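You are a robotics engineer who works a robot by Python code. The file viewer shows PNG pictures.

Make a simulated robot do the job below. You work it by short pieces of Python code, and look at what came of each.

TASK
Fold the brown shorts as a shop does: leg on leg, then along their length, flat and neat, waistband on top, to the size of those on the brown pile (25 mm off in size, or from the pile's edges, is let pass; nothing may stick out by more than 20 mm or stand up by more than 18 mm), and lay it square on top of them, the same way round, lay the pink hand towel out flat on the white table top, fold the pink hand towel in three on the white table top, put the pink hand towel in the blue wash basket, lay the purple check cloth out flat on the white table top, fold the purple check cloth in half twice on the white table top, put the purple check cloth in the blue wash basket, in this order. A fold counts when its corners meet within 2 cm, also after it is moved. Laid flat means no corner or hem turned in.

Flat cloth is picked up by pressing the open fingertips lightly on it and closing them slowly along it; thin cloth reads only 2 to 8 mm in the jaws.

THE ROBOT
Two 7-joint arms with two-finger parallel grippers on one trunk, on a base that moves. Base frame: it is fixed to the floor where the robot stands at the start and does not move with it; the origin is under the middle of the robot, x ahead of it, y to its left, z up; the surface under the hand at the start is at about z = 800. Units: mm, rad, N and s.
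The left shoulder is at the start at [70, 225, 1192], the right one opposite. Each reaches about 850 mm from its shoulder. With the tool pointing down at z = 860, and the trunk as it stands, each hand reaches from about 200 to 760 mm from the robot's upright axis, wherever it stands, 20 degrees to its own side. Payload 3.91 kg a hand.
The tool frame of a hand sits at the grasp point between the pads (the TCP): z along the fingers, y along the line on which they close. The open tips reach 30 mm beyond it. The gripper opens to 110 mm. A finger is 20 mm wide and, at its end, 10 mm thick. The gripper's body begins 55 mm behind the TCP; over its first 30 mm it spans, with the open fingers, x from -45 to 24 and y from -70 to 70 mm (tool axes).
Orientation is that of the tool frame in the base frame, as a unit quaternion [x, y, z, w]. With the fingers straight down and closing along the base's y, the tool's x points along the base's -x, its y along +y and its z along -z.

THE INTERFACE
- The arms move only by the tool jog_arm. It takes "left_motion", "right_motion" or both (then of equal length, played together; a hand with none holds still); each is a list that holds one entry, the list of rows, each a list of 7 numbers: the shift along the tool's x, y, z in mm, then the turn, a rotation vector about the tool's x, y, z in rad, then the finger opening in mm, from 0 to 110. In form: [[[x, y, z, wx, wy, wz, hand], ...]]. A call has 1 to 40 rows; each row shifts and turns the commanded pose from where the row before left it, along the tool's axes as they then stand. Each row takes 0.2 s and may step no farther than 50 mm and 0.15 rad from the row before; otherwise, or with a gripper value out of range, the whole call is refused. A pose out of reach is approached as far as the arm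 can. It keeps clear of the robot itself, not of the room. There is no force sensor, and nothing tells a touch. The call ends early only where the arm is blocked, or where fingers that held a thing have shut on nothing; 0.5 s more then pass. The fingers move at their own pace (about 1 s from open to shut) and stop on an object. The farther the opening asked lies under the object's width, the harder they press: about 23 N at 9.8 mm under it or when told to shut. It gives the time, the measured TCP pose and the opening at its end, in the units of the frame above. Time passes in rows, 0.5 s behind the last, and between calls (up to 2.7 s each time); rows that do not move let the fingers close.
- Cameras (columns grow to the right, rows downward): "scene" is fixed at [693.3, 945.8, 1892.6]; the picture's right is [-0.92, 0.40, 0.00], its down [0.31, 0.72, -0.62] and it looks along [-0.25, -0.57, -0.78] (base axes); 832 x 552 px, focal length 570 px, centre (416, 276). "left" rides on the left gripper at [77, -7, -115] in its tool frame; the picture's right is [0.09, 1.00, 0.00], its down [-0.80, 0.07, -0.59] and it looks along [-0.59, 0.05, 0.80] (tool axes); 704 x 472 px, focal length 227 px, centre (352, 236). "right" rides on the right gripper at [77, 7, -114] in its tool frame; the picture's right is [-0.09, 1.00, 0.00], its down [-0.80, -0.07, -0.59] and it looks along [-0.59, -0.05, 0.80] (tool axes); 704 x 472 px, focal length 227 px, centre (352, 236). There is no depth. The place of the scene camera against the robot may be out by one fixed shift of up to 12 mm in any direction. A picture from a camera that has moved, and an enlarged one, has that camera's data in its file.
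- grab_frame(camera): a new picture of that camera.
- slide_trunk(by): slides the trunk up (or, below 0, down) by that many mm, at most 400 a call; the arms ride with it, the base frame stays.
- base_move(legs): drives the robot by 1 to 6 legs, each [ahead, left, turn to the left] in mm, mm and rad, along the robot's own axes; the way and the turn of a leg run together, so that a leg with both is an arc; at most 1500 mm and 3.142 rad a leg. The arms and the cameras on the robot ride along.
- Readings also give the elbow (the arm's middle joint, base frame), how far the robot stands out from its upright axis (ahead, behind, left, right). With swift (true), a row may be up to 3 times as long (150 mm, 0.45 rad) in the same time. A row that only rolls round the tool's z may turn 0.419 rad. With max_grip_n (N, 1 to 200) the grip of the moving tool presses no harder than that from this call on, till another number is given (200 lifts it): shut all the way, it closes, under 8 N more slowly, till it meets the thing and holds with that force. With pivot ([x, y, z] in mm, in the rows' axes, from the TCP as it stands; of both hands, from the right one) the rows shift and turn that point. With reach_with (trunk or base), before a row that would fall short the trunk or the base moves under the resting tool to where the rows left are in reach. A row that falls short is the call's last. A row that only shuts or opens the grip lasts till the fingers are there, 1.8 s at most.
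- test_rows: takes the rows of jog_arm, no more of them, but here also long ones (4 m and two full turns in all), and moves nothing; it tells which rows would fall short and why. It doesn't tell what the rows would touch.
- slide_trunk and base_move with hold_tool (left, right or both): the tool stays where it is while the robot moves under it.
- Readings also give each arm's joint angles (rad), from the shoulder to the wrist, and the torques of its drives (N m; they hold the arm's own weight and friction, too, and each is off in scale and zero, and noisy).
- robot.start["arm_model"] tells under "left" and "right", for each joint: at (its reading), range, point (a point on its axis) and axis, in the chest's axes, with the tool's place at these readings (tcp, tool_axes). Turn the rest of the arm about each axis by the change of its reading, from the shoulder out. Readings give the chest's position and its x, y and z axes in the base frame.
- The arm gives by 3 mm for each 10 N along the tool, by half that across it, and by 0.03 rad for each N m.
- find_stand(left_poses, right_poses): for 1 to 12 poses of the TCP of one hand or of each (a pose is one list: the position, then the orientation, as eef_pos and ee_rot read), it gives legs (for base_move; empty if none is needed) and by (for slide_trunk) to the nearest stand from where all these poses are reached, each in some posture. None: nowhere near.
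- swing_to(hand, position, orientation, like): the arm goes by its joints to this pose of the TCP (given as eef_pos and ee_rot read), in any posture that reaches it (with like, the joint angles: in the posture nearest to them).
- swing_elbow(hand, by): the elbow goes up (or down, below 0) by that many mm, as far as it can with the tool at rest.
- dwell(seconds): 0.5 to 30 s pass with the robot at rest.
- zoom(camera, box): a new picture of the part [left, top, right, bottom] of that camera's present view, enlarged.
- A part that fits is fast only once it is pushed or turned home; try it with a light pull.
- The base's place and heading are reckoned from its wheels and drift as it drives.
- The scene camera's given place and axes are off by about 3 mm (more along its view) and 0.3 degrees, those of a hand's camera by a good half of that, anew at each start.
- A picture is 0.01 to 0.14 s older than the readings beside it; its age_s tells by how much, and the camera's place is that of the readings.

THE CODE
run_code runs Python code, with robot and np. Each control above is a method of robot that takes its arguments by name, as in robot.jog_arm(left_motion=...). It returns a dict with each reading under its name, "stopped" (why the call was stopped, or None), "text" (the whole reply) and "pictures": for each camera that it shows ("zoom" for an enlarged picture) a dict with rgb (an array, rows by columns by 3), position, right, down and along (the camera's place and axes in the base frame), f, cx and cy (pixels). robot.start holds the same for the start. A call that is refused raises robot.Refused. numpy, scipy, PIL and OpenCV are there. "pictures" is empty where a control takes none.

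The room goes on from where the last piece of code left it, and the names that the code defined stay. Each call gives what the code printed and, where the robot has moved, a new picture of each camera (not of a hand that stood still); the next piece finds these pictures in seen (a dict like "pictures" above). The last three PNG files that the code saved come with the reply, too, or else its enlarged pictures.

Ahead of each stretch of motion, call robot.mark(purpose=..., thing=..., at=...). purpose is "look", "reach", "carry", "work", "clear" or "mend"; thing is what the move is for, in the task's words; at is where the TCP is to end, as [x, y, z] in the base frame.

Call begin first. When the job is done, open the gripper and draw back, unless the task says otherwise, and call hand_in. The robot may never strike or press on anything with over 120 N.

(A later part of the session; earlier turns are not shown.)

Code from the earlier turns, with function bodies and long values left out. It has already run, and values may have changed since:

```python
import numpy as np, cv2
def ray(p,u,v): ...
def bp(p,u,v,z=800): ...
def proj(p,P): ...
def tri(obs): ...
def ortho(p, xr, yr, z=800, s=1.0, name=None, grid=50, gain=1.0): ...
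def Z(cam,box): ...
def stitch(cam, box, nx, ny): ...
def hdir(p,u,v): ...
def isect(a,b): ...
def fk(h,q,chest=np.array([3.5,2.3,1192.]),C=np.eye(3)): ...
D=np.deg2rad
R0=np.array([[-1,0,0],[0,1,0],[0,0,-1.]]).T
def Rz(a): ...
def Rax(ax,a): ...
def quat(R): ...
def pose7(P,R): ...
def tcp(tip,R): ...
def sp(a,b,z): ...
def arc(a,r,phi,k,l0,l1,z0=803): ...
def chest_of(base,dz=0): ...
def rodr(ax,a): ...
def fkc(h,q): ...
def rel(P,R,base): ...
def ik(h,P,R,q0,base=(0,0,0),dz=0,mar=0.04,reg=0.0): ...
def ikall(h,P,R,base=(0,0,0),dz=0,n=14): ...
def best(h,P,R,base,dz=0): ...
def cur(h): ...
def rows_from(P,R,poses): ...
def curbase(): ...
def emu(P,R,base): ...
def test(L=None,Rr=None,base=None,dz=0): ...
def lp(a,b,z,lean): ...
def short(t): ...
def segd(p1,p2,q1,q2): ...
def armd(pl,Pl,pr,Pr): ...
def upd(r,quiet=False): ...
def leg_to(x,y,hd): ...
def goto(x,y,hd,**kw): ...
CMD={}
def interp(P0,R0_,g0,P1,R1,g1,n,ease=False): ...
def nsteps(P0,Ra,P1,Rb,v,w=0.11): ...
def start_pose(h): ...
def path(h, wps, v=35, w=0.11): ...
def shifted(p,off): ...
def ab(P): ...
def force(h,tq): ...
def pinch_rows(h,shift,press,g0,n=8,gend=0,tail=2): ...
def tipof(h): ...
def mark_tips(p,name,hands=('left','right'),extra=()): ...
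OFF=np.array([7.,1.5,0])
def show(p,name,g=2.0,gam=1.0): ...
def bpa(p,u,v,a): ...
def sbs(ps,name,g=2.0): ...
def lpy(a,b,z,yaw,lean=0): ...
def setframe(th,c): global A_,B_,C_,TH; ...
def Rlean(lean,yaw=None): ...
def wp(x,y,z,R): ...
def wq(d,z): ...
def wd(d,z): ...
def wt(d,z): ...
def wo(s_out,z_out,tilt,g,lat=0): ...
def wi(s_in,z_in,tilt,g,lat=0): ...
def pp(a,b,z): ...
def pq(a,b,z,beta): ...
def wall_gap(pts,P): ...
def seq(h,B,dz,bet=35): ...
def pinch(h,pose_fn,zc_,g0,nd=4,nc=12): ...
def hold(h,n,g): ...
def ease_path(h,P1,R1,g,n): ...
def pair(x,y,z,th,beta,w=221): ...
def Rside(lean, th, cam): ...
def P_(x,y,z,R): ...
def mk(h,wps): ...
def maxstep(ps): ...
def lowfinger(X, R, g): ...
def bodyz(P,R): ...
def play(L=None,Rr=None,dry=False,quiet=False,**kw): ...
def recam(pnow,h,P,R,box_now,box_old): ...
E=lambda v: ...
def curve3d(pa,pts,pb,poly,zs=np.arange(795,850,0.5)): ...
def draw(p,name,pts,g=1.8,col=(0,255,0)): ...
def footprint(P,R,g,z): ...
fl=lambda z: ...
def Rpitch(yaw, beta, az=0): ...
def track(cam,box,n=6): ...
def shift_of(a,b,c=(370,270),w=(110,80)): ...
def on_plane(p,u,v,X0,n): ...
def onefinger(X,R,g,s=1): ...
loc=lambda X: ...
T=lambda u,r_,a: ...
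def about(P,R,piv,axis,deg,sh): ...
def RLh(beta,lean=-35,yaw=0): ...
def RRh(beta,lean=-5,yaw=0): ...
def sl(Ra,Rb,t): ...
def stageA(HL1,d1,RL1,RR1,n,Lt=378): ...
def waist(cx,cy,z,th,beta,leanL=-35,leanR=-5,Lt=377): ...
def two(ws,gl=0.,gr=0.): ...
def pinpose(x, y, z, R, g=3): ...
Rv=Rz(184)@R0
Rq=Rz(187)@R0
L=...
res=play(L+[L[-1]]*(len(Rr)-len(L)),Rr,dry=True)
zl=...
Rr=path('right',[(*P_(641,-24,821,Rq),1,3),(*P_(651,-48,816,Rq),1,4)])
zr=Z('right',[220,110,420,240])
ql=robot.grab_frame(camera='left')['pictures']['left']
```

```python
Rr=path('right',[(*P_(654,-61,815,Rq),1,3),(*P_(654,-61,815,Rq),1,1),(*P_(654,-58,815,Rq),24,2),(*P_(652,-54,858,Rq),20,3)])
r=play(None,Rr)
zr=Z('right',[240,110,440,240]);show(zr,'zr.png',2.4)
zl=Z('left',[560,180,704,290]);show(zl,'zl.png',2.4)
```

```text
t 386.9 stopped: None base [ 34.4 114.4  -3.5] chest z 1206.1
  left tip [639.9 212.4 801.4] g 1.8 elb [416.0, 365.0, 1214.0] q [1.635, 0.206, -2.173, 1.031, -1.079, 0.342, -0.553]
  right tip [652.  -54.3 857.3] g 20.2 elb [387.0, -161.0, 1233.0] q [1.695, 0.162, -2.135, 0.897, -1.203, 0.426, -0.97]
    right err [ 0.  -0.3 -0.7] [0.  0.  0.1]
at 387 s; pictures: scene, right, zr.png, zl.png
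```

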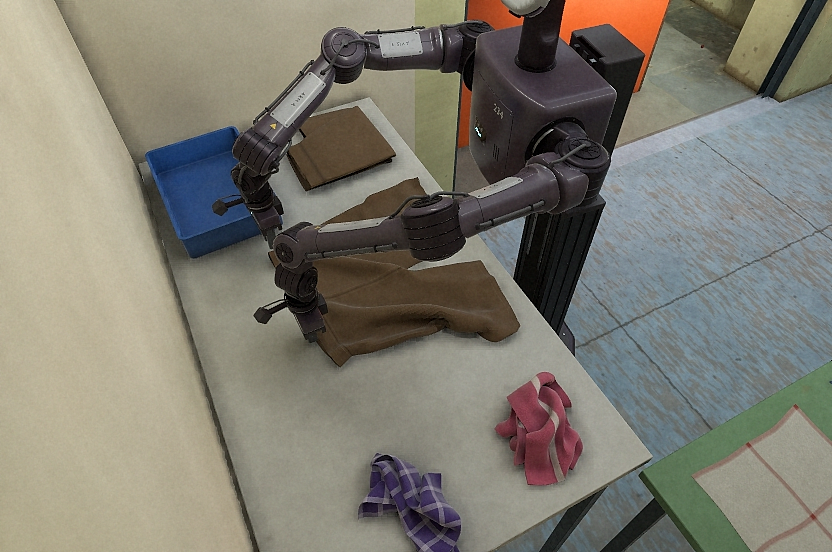

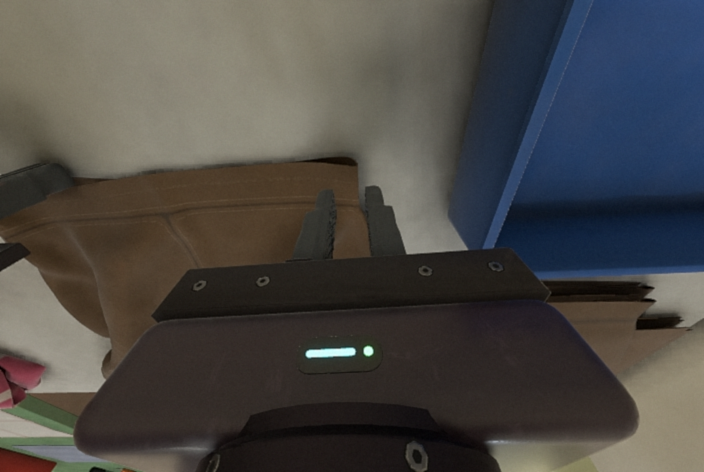

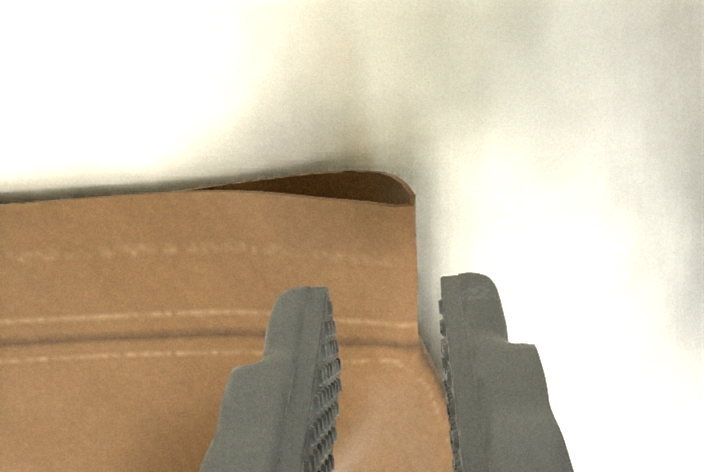

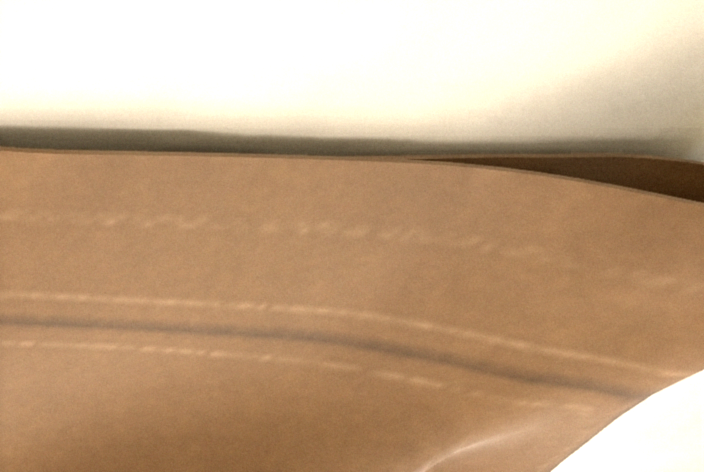

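```python
for z in (810,820,828): print(z,bp(zr,415,203,z).round(),bp(zr,419,338,z).round())
c=bp(zr,415,203,820)
Rr=path('right',[(*P_(c[0]-19,c[1]+5,832,Rq),3,2),(*P_(c[0]-19,c[1]+3,810,Rq),3,2),(*P_(c[0]-19,c[1]+3,800.3,Rq),3,2),(*P_(c[0]-19,c[1]+3,800.3,Rq),3,1),(*P_(c[0]-19,c[1]+3,830,Rq),3,2),(*P_(c[0]-30,c[1]+3,875,Rq),20,2)])
Pl,Rl=CMD['left']
L=[(Pl,Rl,3.)]*7+interp(Pl,Rl,3,Pl+np.array([0,0,30]),Rl,3,2);L+=interp(L[-1][0],Rl,3,*P_(600,300,890,Rv),30,3)
robot.mark(purpose='work',thing='brown shorts',at=[float(v) for v in Rr[6][0]])
r=play(L,Rr)
zr=Z('right',[240,90,440,220]);show(zr,'zr.png',2.4)
zl=Z('left',[230,60,500,240]);show(zl,'zl.png',2.4)
```

```text
810 [664. -59. 810.] [627. -62. 810.]
820 [667. -59. 820.] [632. -62. 820.]
828 [670. -58. 828.] [637. -61. 828.]
t 390.4 stopped: None base [ 34.4 114.4  -3.5] chest z 1206.0
  left tip [600.5 300.4 889.7] g 30.2 elb [378.0, 470.0, 1275.0] q [1.876, 0.571, -2.129, 1.456, -1.211, 0.293, -0.581]
  right tip [637.6 -55.4 873.8] g 19.4 elb [381.0, -182.0, 1246.0] q [1.738, 0.236, -2.087, 1.03, -1.236, 0.38, -0.935]
    left err [ 0.6  0.3 -0.3] [ 0.1  0.1 -0.3]
    right err [ 0.5  0.4 -1.2] [-0.   0.2  0.2]
at 390 s; pictures: scene, right, left, zr.png, zl.png
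```

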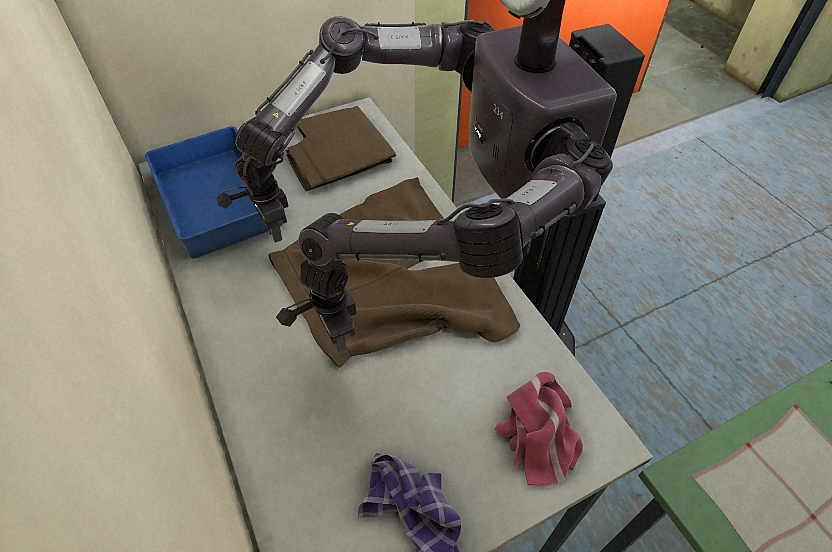

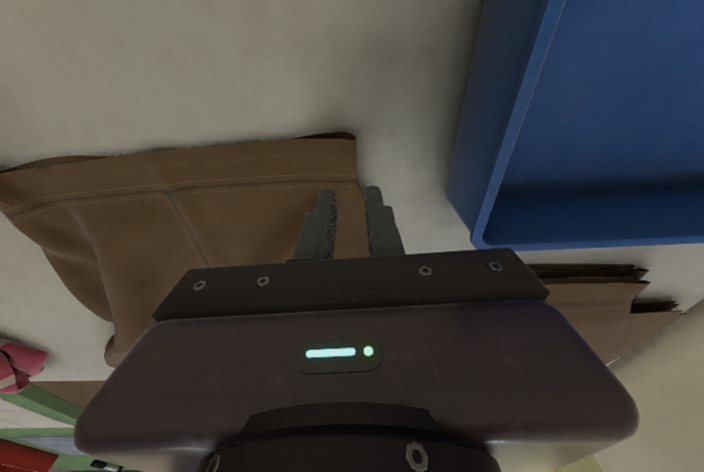

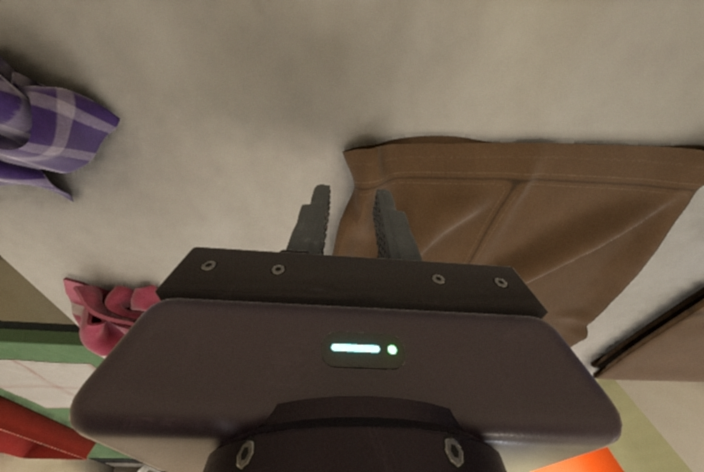

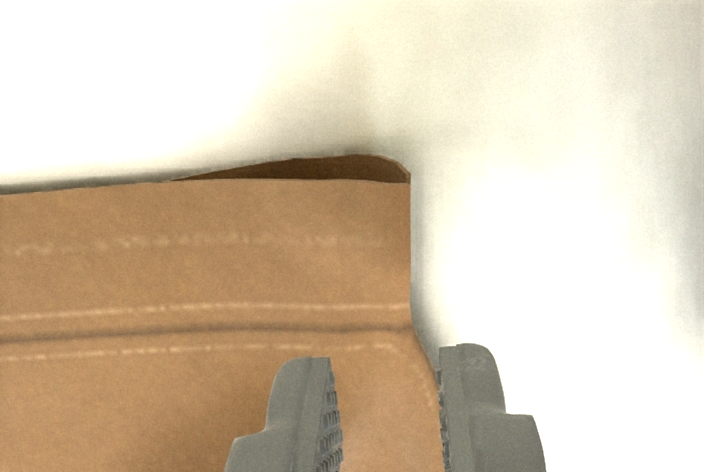

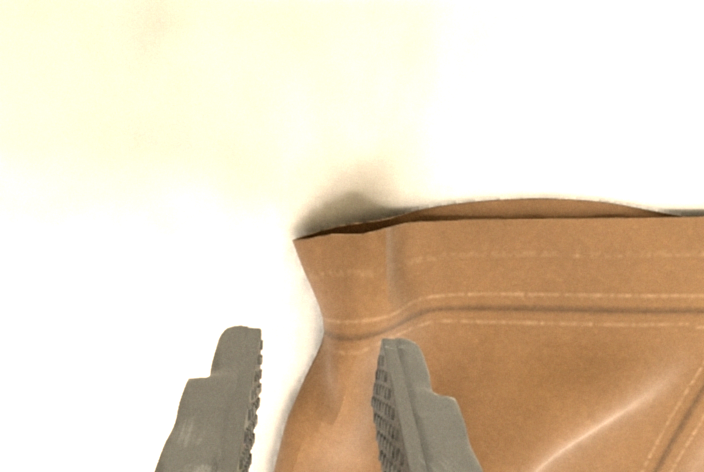

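```python
zs=shifted(Z('scene',[255,232,305,282]),OFF);show(zs,'zs.png',2.2)
zs2=shifted(Z('scene',[315,315,385,375]),OFF);show(zs2,'zs2.png',2.2)
zl2=Z('left',[620,120,704,200]);show(zl2,'zl2.png',2.4)
```

```text
at 390 s; pictures: zs.png, zs2.png, zl2.png
```

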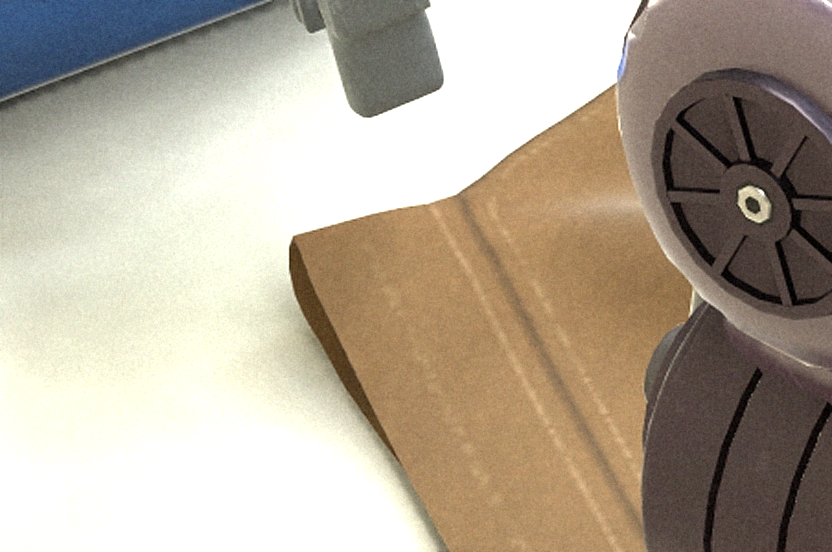

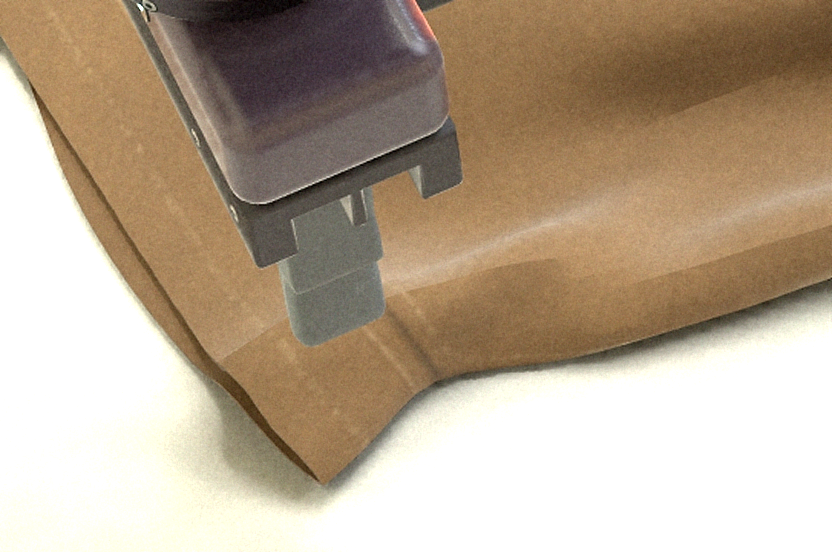

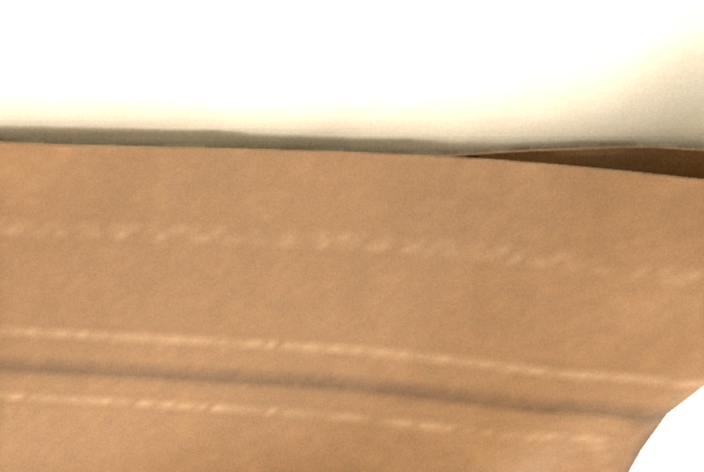

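```python
print('L corner',tri([(zr,410,181),(zs,296,236)]),'L base',tri([(zr,412,326),(zs,462,194)]))
print('R corner',tri([(zl,294,240),(zs2,322,485)]),'R ridge',tri([(zl,387,229),(zs2,219,361)]),'R base',tri([(zl,324,333),(zs2,437,381)]))
S=shifted(robot.grab_frame(camera='scene')['pictures']['scene'],OFF)
mark_tips(zs2,'mt.png',hands=('left',))
qr=robot.grab_frame(camera='right')['pictures']['right'];ql=robot.grab_frame(camera='left')['pictures']['left']
ortho(ql,(300,720),(-220,420),z=805,s=1.2,name='o.png',gain=1.9);
```

```text
L corner (array([666.35, -58.51, 812.9 ]), [np.float64(0.6), np.float64(0.6)]) L base (array([627.55, -60.91, 807.75]), [np.float64(0.0), np.float64(0.0)])
R corner (array([606.4 , 311.75, 797.19]), [np.float64(0.2), np.float64(0.2)]) R ridge (array([619.55, 278.7 , 811.72]), [np.float64(0.3), np.float64(0.3)]) R base (array([570.72, 294.61, 796.9 ]), [np.float64(1.2), np.float64(1.2)])
at 390 s; pictures: mt.png, o.png
```

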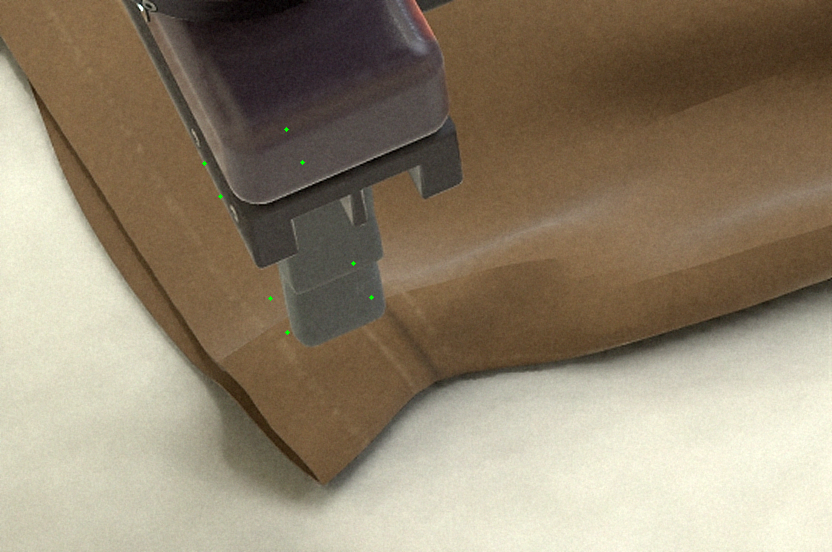

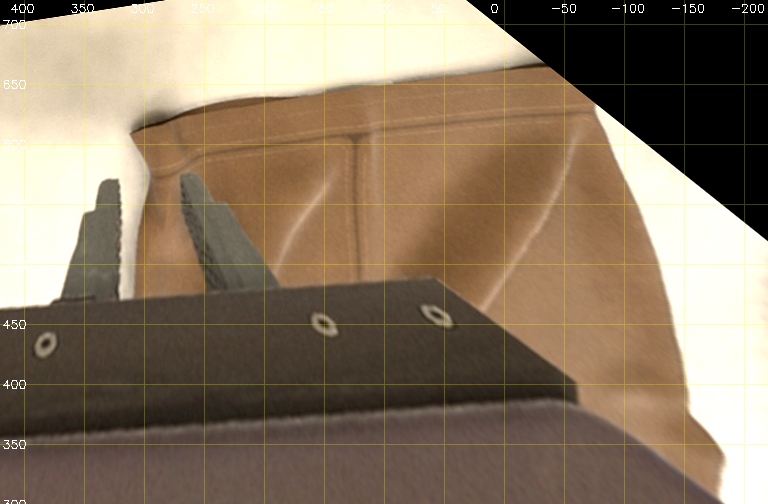

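```python
L=ease_path('left',*P_(610,250,935,Rv),40,5);Rr=ease_path('right',*P_(420,-30,935,Rz(186)@R0),40,6)
robot.mark(purpose='reach',thing='brown shorts',at=[600.,310.,930.])
r=play(L,Rr,quiet=True)
r=goto(-62,392,-17);CMD.clear()
S=shifted(robot.grab_frame(camera='scene')['pictures']['scene'],OFF)
ortho(S,(120,720),(-260,500),z=805,s=1.1,name='o.png',gain=1.7);
zs=shifted(Z('scene',[470,290,540,355]),OFF);show(zs,'zs.png',2.2)
```

```text
t 394.5 stopped: None base [-63.6 390.6 -16.6] chest z 1204.2
  left tip [526.1 386.  934.1] g 40.0 elb [351.0, 617.0, 1295.0] q [1.937, 0.435, -2.093, 1.384, -1.274, 0.389, -0.522]
  right tip [275.9 158.  932.4] g 40.7 elb [110.0, -67.0, 1307.0] q [2.023, 0.637, -1.988, 2.133, -1.26, 0.225, -0.278]
at 394 s; pictures: scene, right, left, o.png, zs.png
```

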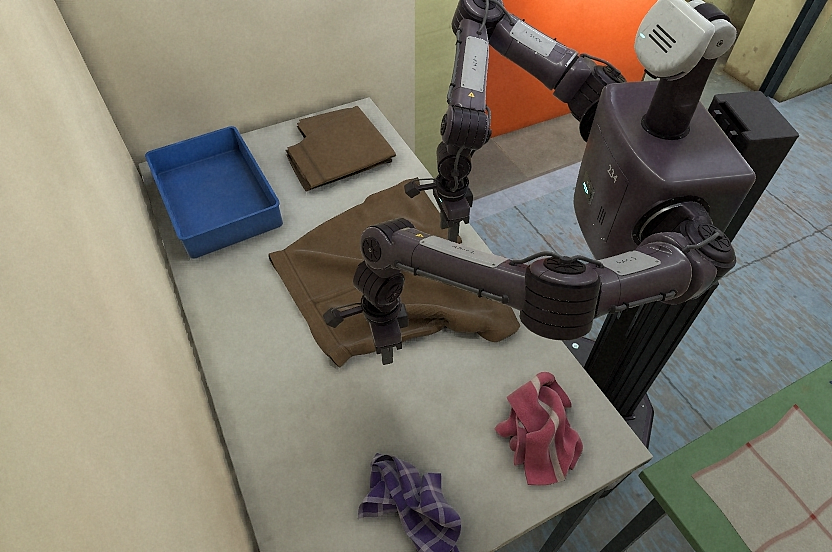

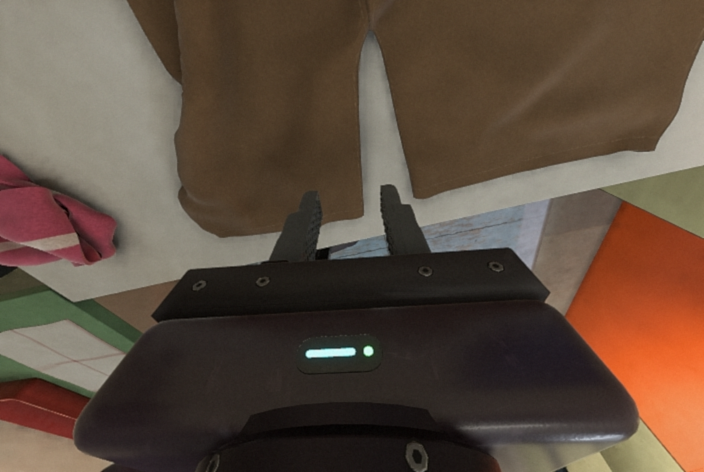

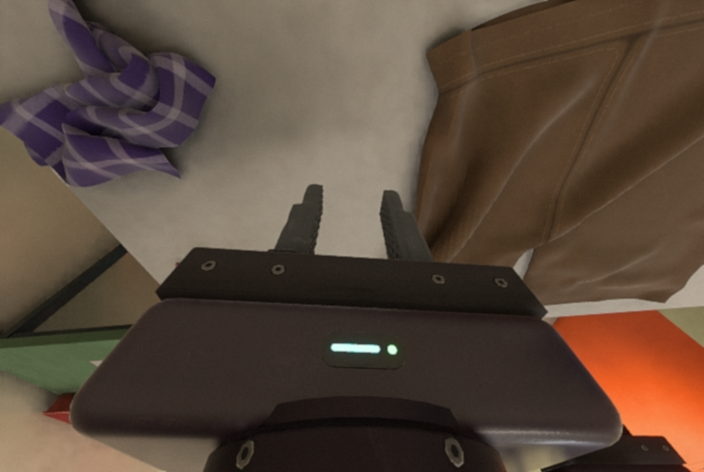

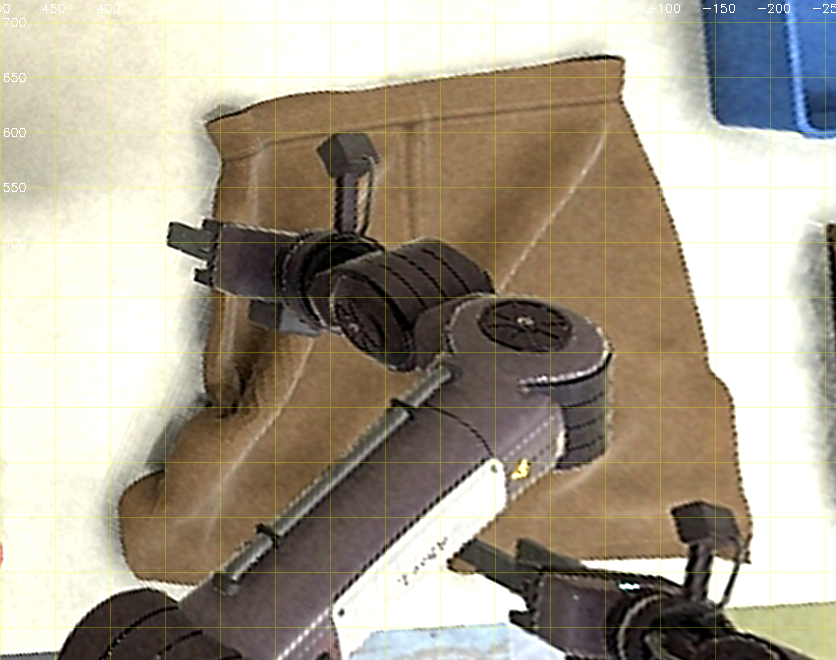

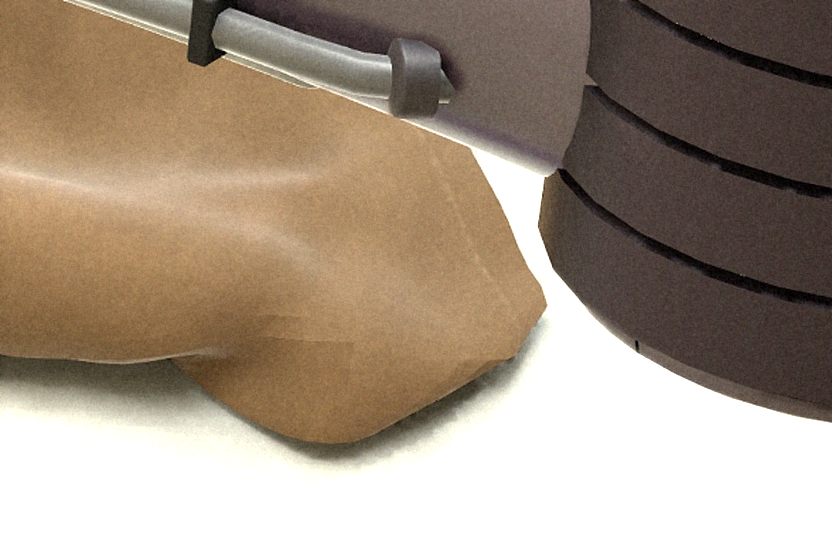

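```python
Rl_=Rz(198)@R0;Rr_=Rz(178)@R0
L=ease_path('left',*P_(595,300,865,Rl_),36,7);Rr=ease_path('right',*P_(210,372,870,Rr_),50,8)
res=play(L+[L[-1]],Rr,dry=True);print(res)
if res.startswith('every'):
    robot.mark(purpose='reach',thing='brown shorts',at=[float(v) for v in L[-1][0]])
    r=play(L,Rr)
    zr=Z('right',[250,60,460,220]);show(zr,'zr.png',2.4)
    zl=Z('left',[260,90,460,220]);show(zl,'zl.png',2.4)
```

```text
every row is in reach
t 397.4 stopped: None base [-66.7 393.1 -16.5] chest z 1204.1
  left tip [595.1 302.3 865.8] g 37.1 elb [335.0, 454.0, 1205.0] q [1.62, -0.12, -2.311, 0.447, -1.239, 0.677, -0.3]
  right tip [210.1 373.7 870.1] g 49.7 elb [227.0, 109.0, 1267.0] q [1.801, -0.061, -1.857, 2.028, -1.21, 0.075, 0.244]
    left err [0.  2.2 0.8] [ 0.1 -0.2 -0.1]
    right err [0.1 1.8 0.1] [-0.2  0.  -0.1]
at 397 s; pictures: scene, right, left, zr.png, zl.png
```

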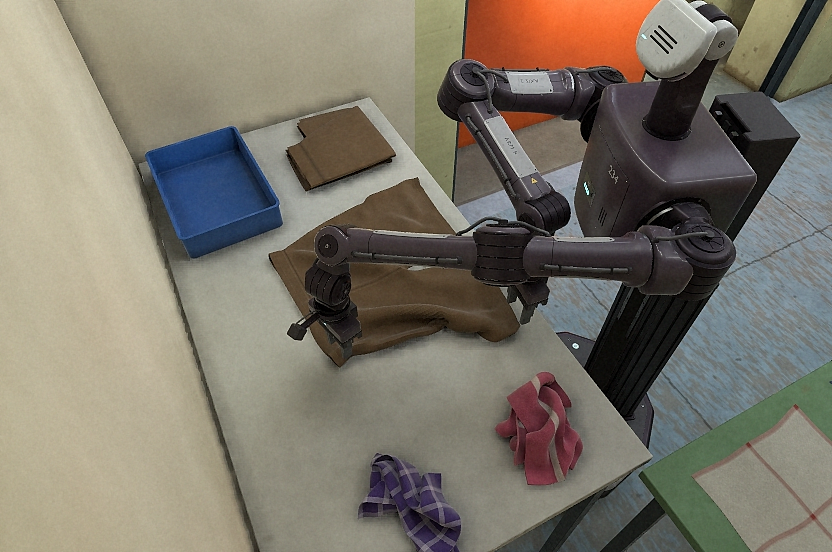

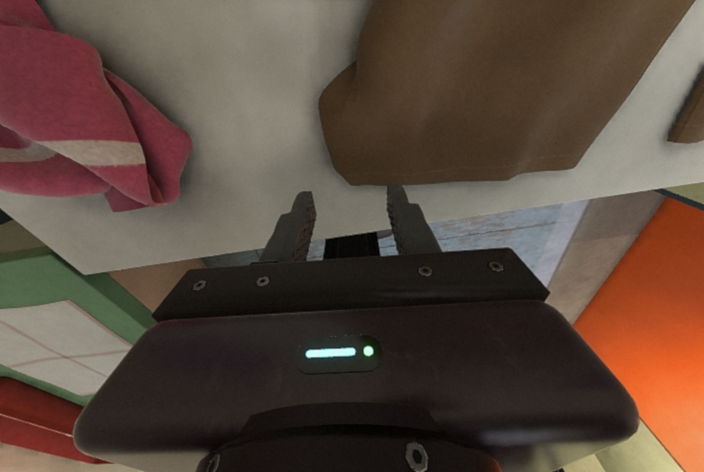

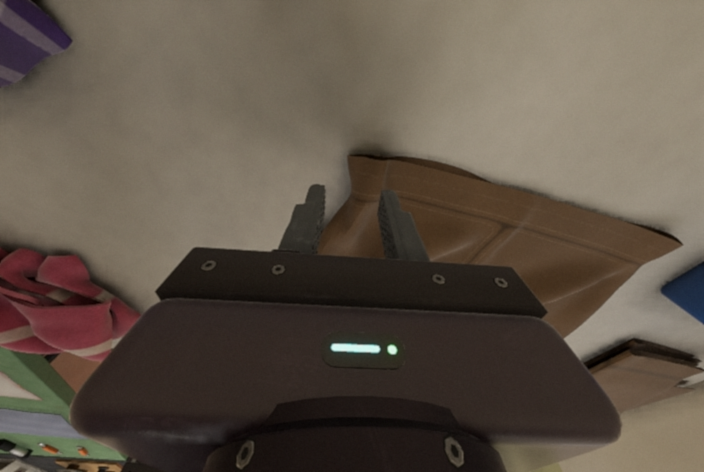

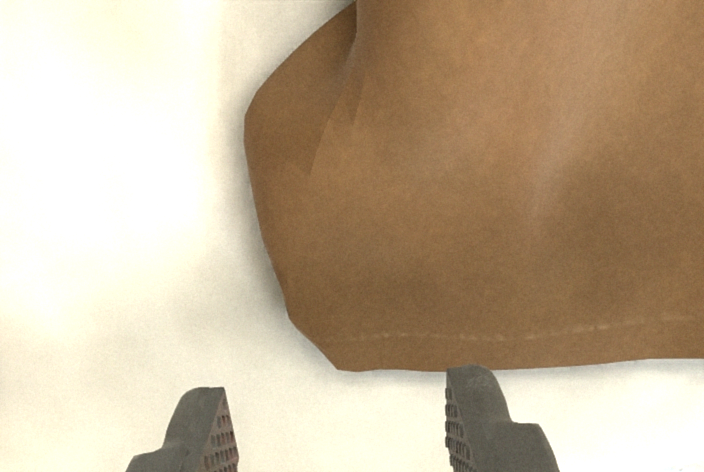

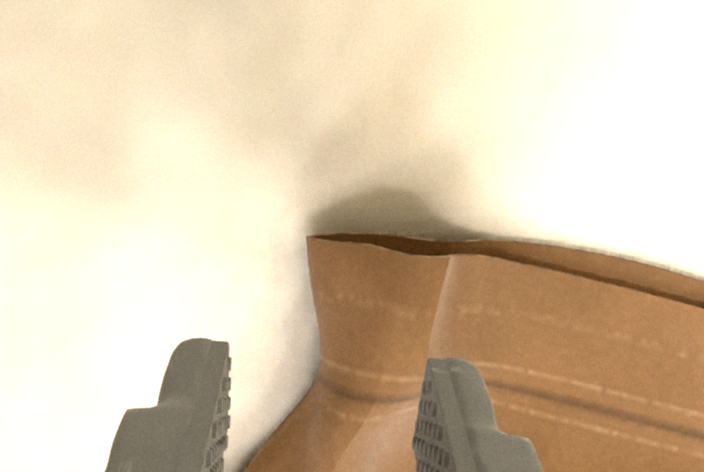

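```python
print('hem end',tri([(zr,340,370),(zs,546,305)]),'2nd',tri([(zr,290,318),(zs,515,358)]),'kink',tri([(zr,245,120),(zs,335,443)]))
print([bp(zr,u,v,810).round() for u,v in[(340,370),(290,318),(268,250),(245,120)]])
print('R waist',bp(zl,307,237,802).round(),bp(zl,319,370,802).round(),bp(zl,449,256,818).round())
qr=robot.grab_frame(camera='right')['pictures']['right'];ql=robot.grab_frame(camera='left')['pictures']['left']
print('R inner',bp(qr,577,166,803).round(),'L inner',bp(qr,669,140,803).round(),'L waist',bp(ql,682,243,815).round())
S=shifted(robot.grab_frame(camera='scene')['pictures']['scene'],OFF)
z1=shifted(Z('scene',[395,160,445,200]),OFF);show(z1,'z1.png',2.2)
z2=shifted(Z('scene',[325,280,385,375]),OFF);mark_tips(z2,'mt.png',hands=('left',))
z3=shifted(Z('scene',[500,280,560,340]),OFF);mark_tips(z3,'mt2.png',hands=('right',))
```

```text
hem end (array([194.11, 376.49, 803.46]), [np.float64(0.9), np.float64(0.9)]) 2nd (array([213.75, 390.04, 807.68]), [np.float64(2.5), np.float64(2.5)]) kink (array([269.1 , 393.19, 806.74]), [np.float64(1.9), np.float64(1.9)])
[array([198., 376., 810.]), array([217., 389., 810.]), array([238., 392., 810.]), array([271., 392., 810.])]
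R waist [605. 312. 802.] [572. 295. 802.] [619. 281. 818.]
R inner [187. 161. 803.] L inner [202.  91. 803.] L waist [664. -60. 815.]
at 397 s; pictures: z1.png, mt.png, mt2.png
```

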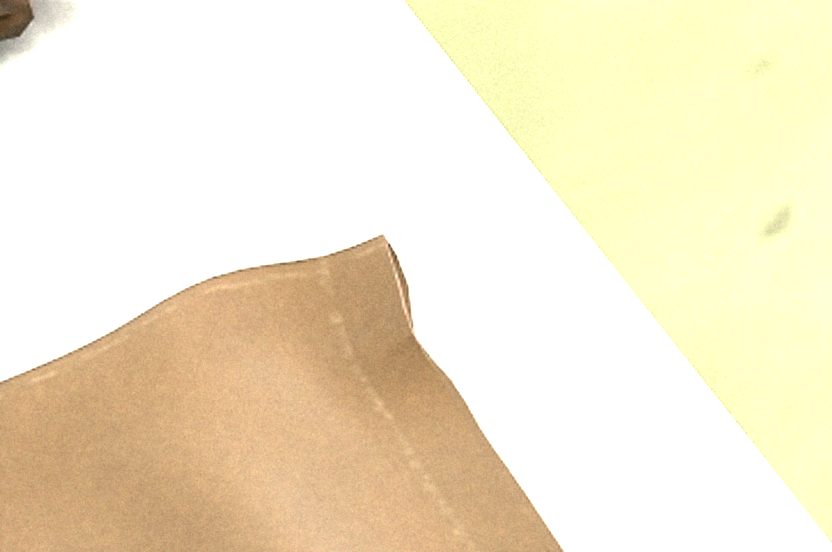

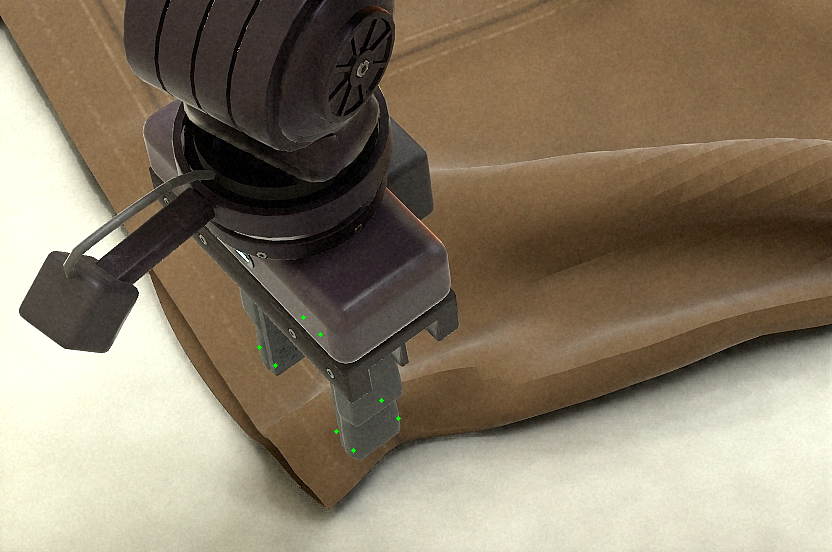

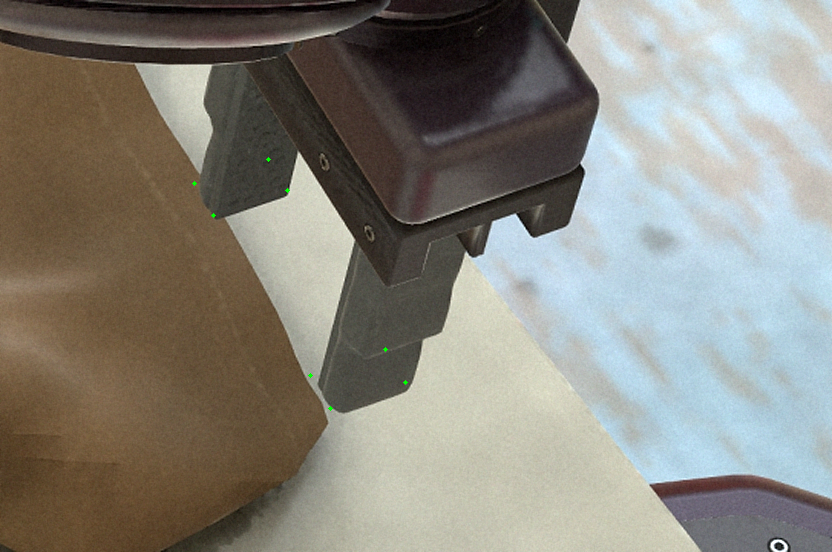

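```python
Rl_=Rz(204)@R0;nout=np.array([-np.sin(D(24)),np.cos(D(24)),0])
cl=np.array([594.5,306.6,0])-17.5*nout
Rr_=Rz(190)@R0;cr=np.array([219,378.,0])
fl=lambda z:P_(cl[0],cl[1],z,Rl_);fr=lambda z:P_(cr[0],cr[1],z,Rr_)
L=path('left',[(*fl(828),25,3),(*fl(808),25,2),(*fl(799.8),25,2),(*fl(799.8),25,1)])+[(*fl(799.8),float(g)) for g in (22,18,14,10,6,1,1,1)]
Rr=path('right',[(*fr(832),42,3),(*fr(812),42,2),(*fr(803),42,2),(*fr(803),42,1)])+[(*fr(803),float(g)) for g in (36,29,22,15,8,2,2,2)]
res=play(L,Rr,dry=True);print(res)
if res.startswith('every'):
    robot.mark(purpose='reach',thing='brown shorts',at=[float(v) for v in L[-1][0]])
    r=play(L,Rr)
    zr=Z('right',[280,110,420,220]);show(zr,'zr.png',2.4)
    zl=Z('left',[292,140,412,220]);show(zl,'zl.png',2.4)
```

```text
left hand would fall short: row 3, 5 (row 3: joint 3 at its end ; short by 4.0 mm and 0.0 rad; another posture of the arm reaches the last pose)
at 397 s; pictures: scene
```

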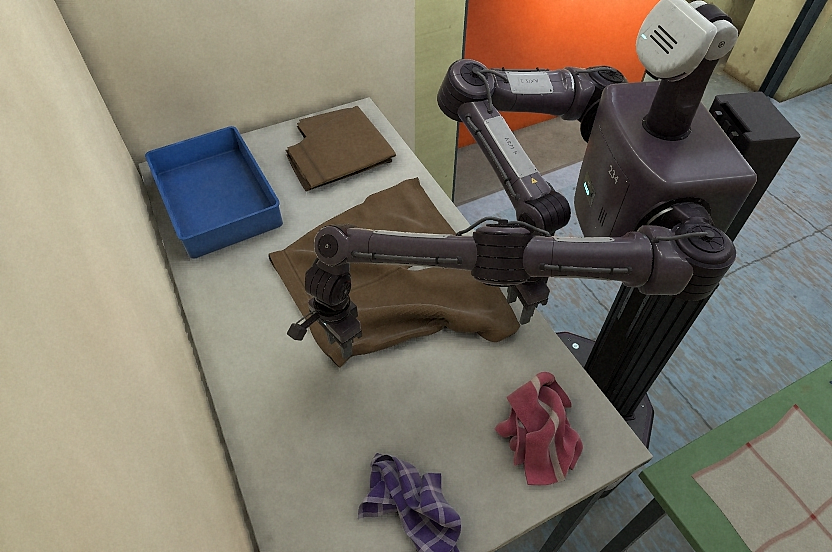

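```python
yc=124
def arcL(ph,lean=None):
    r=165;le=(-12+12*ph/90 if ph<90 else 0) if lean is None else lean
    return P_(655+4*ph/180,yc+r*np.cos(D(ph)),803+r*np.sin(D(ph))*0.97,Rax(np.array([0,-1.,0]),8)@Rside(le,8-8*ph/180,-1))
def arcR(ph,lean=None):
    r=236;le=(0+40*ph/160) if lean is None else lean
    return P_(212+6*ph/180,yc+r*np.cos(D(ph)),803+r*np.sin(D(ph))*0.97,Rside(le,6-8*ph/180,-1))
B1=(-36,385,-17)
print('pinch',short(test([(*fl(800),20)],[(*fr(803),20)],base=B1)))
for sw in (90,105,120):
    phs=[15,40,65,90,sw]
    print(sw,'first',short(test([(*arcL(p),0) for p in phs],[(*arcR(p),0) for p in phs],base=B1))[:200])
    for B2 in [(0,40,-25),(-15,60,-25),(10,80,-30)]:
        phs=[sw,140,165]
        print('   ',B2,short(test([(*arcL(90),0,B1)]+[(*arcL(p),0,B2) for p in phs],[(*arcR(90),0,B1)]+[(*arcR(p),0,B2) for p in phs]))[:230])
```

```text
pinch every row is in reach
90 first left hand would fall short: row 3, 4, 5 (row 3: joint 3 at its end ; short by 29.0 mm and 0.017 rad; no clear posture reaches the last pose from here; it does with the base 71.0 mm ahead and -71.0 to 
    (0, 40, -25) left hand would fall short: row 1, 2 (row 1: joint 3 at its end ; short by 160.0 mm and 0.227 rad; another posture of the arm reaches the last pose)
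right hand would fall short: row 2, 3 (row 2: the arm would meet the robot's body
    (-15, 60, -25) left hand would fall short: row 1, 2 (row 1: joint 3 at its end ; short by 160.0 mm and 0.227 rad; another posture of the arm reaches the last pose)
right hand would fall short: row 2 (row 2: the arm would meet the robot's body; s
    (10, 80, -30) left hand would fall short: row 1, 2 (row 1: joint 3 at its end ; short by 160.0 mm and 0.227 rad; another posture of the arm reaches the last pose)
right hand would fall short: row 2, 3 (row 2: the arm would meet the robot's body
105 first left hand would fall short: row 3, 4, 5 (row 3: joint 3 at its end ; short by 29.0 mm and 0.017 rad; no clear posture reaches the last pose from here; it does with the base 200.0 mm ahead and 0.0 to t
    (0, 40, -25) left hand would fall short: row 1, 2 (row 1: joint 3 at its end ; short by 160.0 mm and 0.227 rad; another posture of the arm reaches the last pose)
    (-15, 60, -25) left hand would fall short: row 1, 2 (row 1: joint 3 at its end ; short by 160.0 mm and 0.227 rad; another posture of the arm reaches the last pose)
    (10, 80, -30) left hand would fall short: row 1, 2 (row 1: joint 3 at its end ; short by 160.0 mm and 0.227 rad; another posture of the arm reaches the last pose)
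120 first left hand would fall short: row 3, 4, 5 (row 3: joint 3 at its end ; short by 29.0 mm and 0.017 rad; no clear posture reaches the last pose from here; it does with the base 141.0 mm ahead and -141.0 t
    (0, 40, -25) left hand would fall short: row 1, 2 (row 1: joint 3 at its end ; short by 160.0 mm and 0.227 rad; another posture of the arm reaches the last pose)
    (-15, 60, -25) left hand would fall short: row 1, 2 (row 1: joint 3 at its end ; short by 160.0 mm and 0.227 rad; another posture of the arm reaches the last pose)
    (10, 80, -30) left hand would fall short: row 1, 2 (row 1: joint 3 at its end ; short by 160.0 mm and 0.227 rad; another posture of the arm reaches the last pose)
at 397 s; pictures: scene
```

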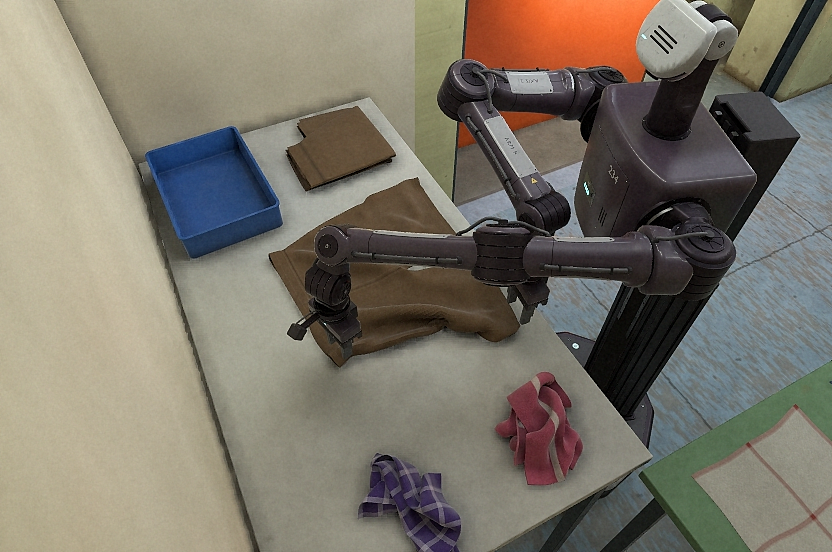

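```python
def arcL(ph,be=20,le=None):
    r=165;le=(-18+18*max(0,ph-60)/120) if le is None else le
    b=be*min(1,ph/40)*(1-0.5*max(0,ph-120)/60)
    return P_(655+4*ph/180,yc+r*np.cos(D(ph)),803+r*np.sin(D(ph))*0.97,Rax(np.array([0,-1.,0]),b)@Rside(le,8-8*ph/180,-1))
for B1 in [(-20,350,-20),(-20,320,-20),(-5,340,-22),(-25,330,-14)]:
    phs=[15,40,65,90,105]
    print(B1,'pinch',short(test([(*fl(800),20)],[(*fr(803),20)],base=B1))[:100],'| first',short(test([(*arcL(p),0) for p in phs],[(*arcR(p),0) for p in phs],base=B1))[:200])
```

```text
(-20, 350, -20) pinch every row is in reach | first every row is in reach
(-20, 320, -20) pinch right hand would fall short: row 1 (row 1: the arm would meet the robot's body; short by 20.0 mm and | first every row is in reach
(-5, 340, -22) pinch right hand would fall short: row 1 (row 1: the arm would meet the robot's body; short by 14.0 mm and | first every row is in reach
(-25, 330, -14) pinch every row is in reach | first right hand would fall short: row 4, 5 (row 4: joint 4, 5 at its end ; short by 89.0 mm and 0.087 rad; another posture of the arm reaches the last pose)
at 397 s; pictures: scene
```

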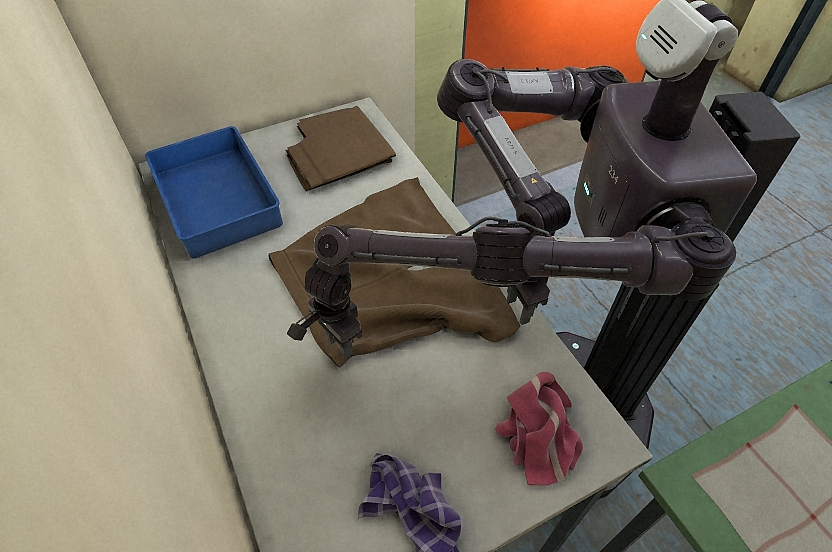

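```python
B1=(-22,352,-20)
for B2 in [(0,40,-25),(-10,70,-25),(5,90,-30),(-10,20,-22)]:
    phs=[105,125,145,165]
    Ls=[(*arcL(90),0,B1),(*arcL(105),0,B1)]+[(*arcL(p),0,B2) for p in phs];Rs=[(*arcR(90),0,B1),(*arcR(105),0,B1)]+[(*arcR(p),0,B2) for p in phs]
    print(B2,short(test(Ls,Rs))[:330])
```

```text
(0, 40, -25) every row is in reach
(-10, 70, -25) every row is in reach
(5, 90, -30) every row is in reach
(-10, 20, -22) every row is in reach
at 397 s; pictures: scene
```

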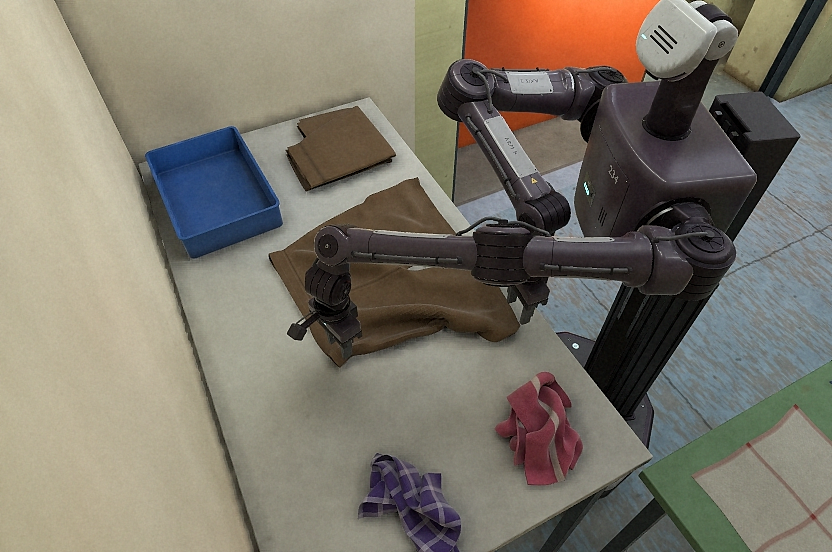

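```python
robot.mark(purpose='reach',thing='brown shorts',at=[float(v) for v in fl(800)[0]])
r=goto(*B1,hold_tool='both');CMD.clear()
zl=Z('left',[260,90,460,220]);zr=Z('right',[250,60,460,220]);show(zl,'zl.png',2.4);show(zr,'zr.png',2.4)
```

```text
t 399.6 stopped: None base [-22.3 350.5 -20. ] chest z 1204.1
  left tip [593.5 303.2 865.6] g 37.1 elb [421.0, 527.0, 1237.0] q [1.717, 0.372, -2.011, 1.161, -1.265, 0.274, -0.105]
  right tip [210.8 373.8 869.9] g 49.7 elb [263.0, 110.0, 1258.0] q [1.775, -0.26, -1.796, 2.004, -1.239, 0.061, 0.365]
at 400 s; pictures: scene, zl.png, zr.png
```

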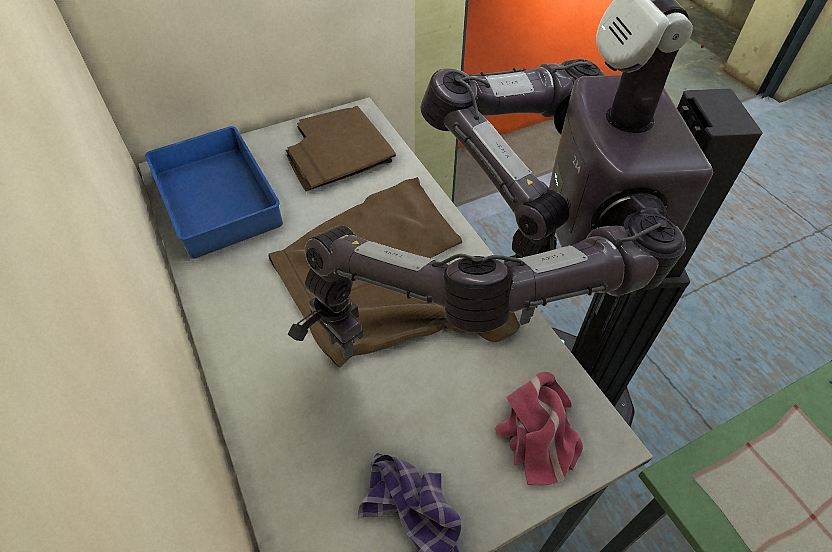

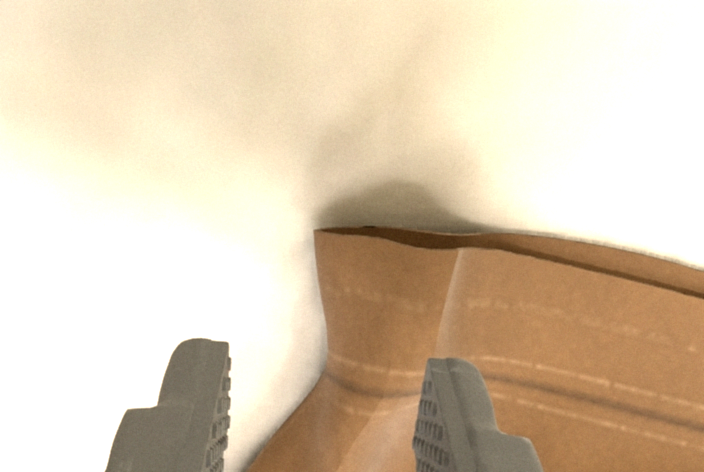

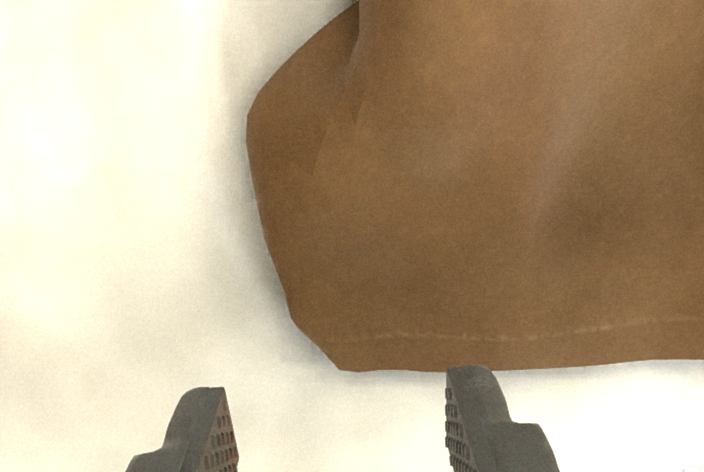

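```python
c0=bp(zl,315,230,802);c1=bp(zl,328,366,802);print(c0,c1,bp(zr,292,316,810))
e=(c0-c1)/np.linalg.norm(c0-c1);cl=c0-12*e-17.5*nout
L=path('left',[(*fl(828),25,3),(*fl(808),25,2),(*fl(799.8),25,2),(*fl(799.8),25,1)])+[(*fl(799.8),float(g)) for g in (22,18,14,10,6,1,1,1)]
Rr=path('right',[(*fr(832),42,3),(*fr(812),42,2),(*fr(803),42,2),(*fr(803),42,1)])+[(*fr(803),float(g)) for g in (36,29,22,15,8,2,2,2)]
res=play(L,Rr,dry=True);print(res)
if res.startswith('every'):
    r=play(L,Rr)
    zr=Z('right',[280,110,420,220]);show(zr,'zr.png',2.4)
    zl=Z('left',[292,140,412,220]);show(zl,'zl.png',2.4)
```

```text
[606.13 312.03 802.  ] [572.52 294.18 802.  ] [218.46 388.92 810.  ]
every row is in reach
t 404.8 stopped: None base [-22.3 350.4 -20. ] chest z 1202.1
  left tip [603.5 289.7 803.1] g 2.5 elb [421.0, 497.0, 1195.0] q [1.578, 0.274, -2.026, 0.97, -1.185, 0.253, -0.056]
  right tip [219.  378.  804.1] g 4.0 elb [268.0, 122.0, 1215.0] q [1.642, -0.311, -1.958, 1.88, -1.161, -0.063, 0.07]
    left err [ 0.8 -0.6  3.3] [-0.2 -0.  -0.2]
    right err [-0.1  0.   1.1] [ 0.  -0.2 -0.2]
at 405 s; pictures: scene, right, left, zr.png, zl.png
```

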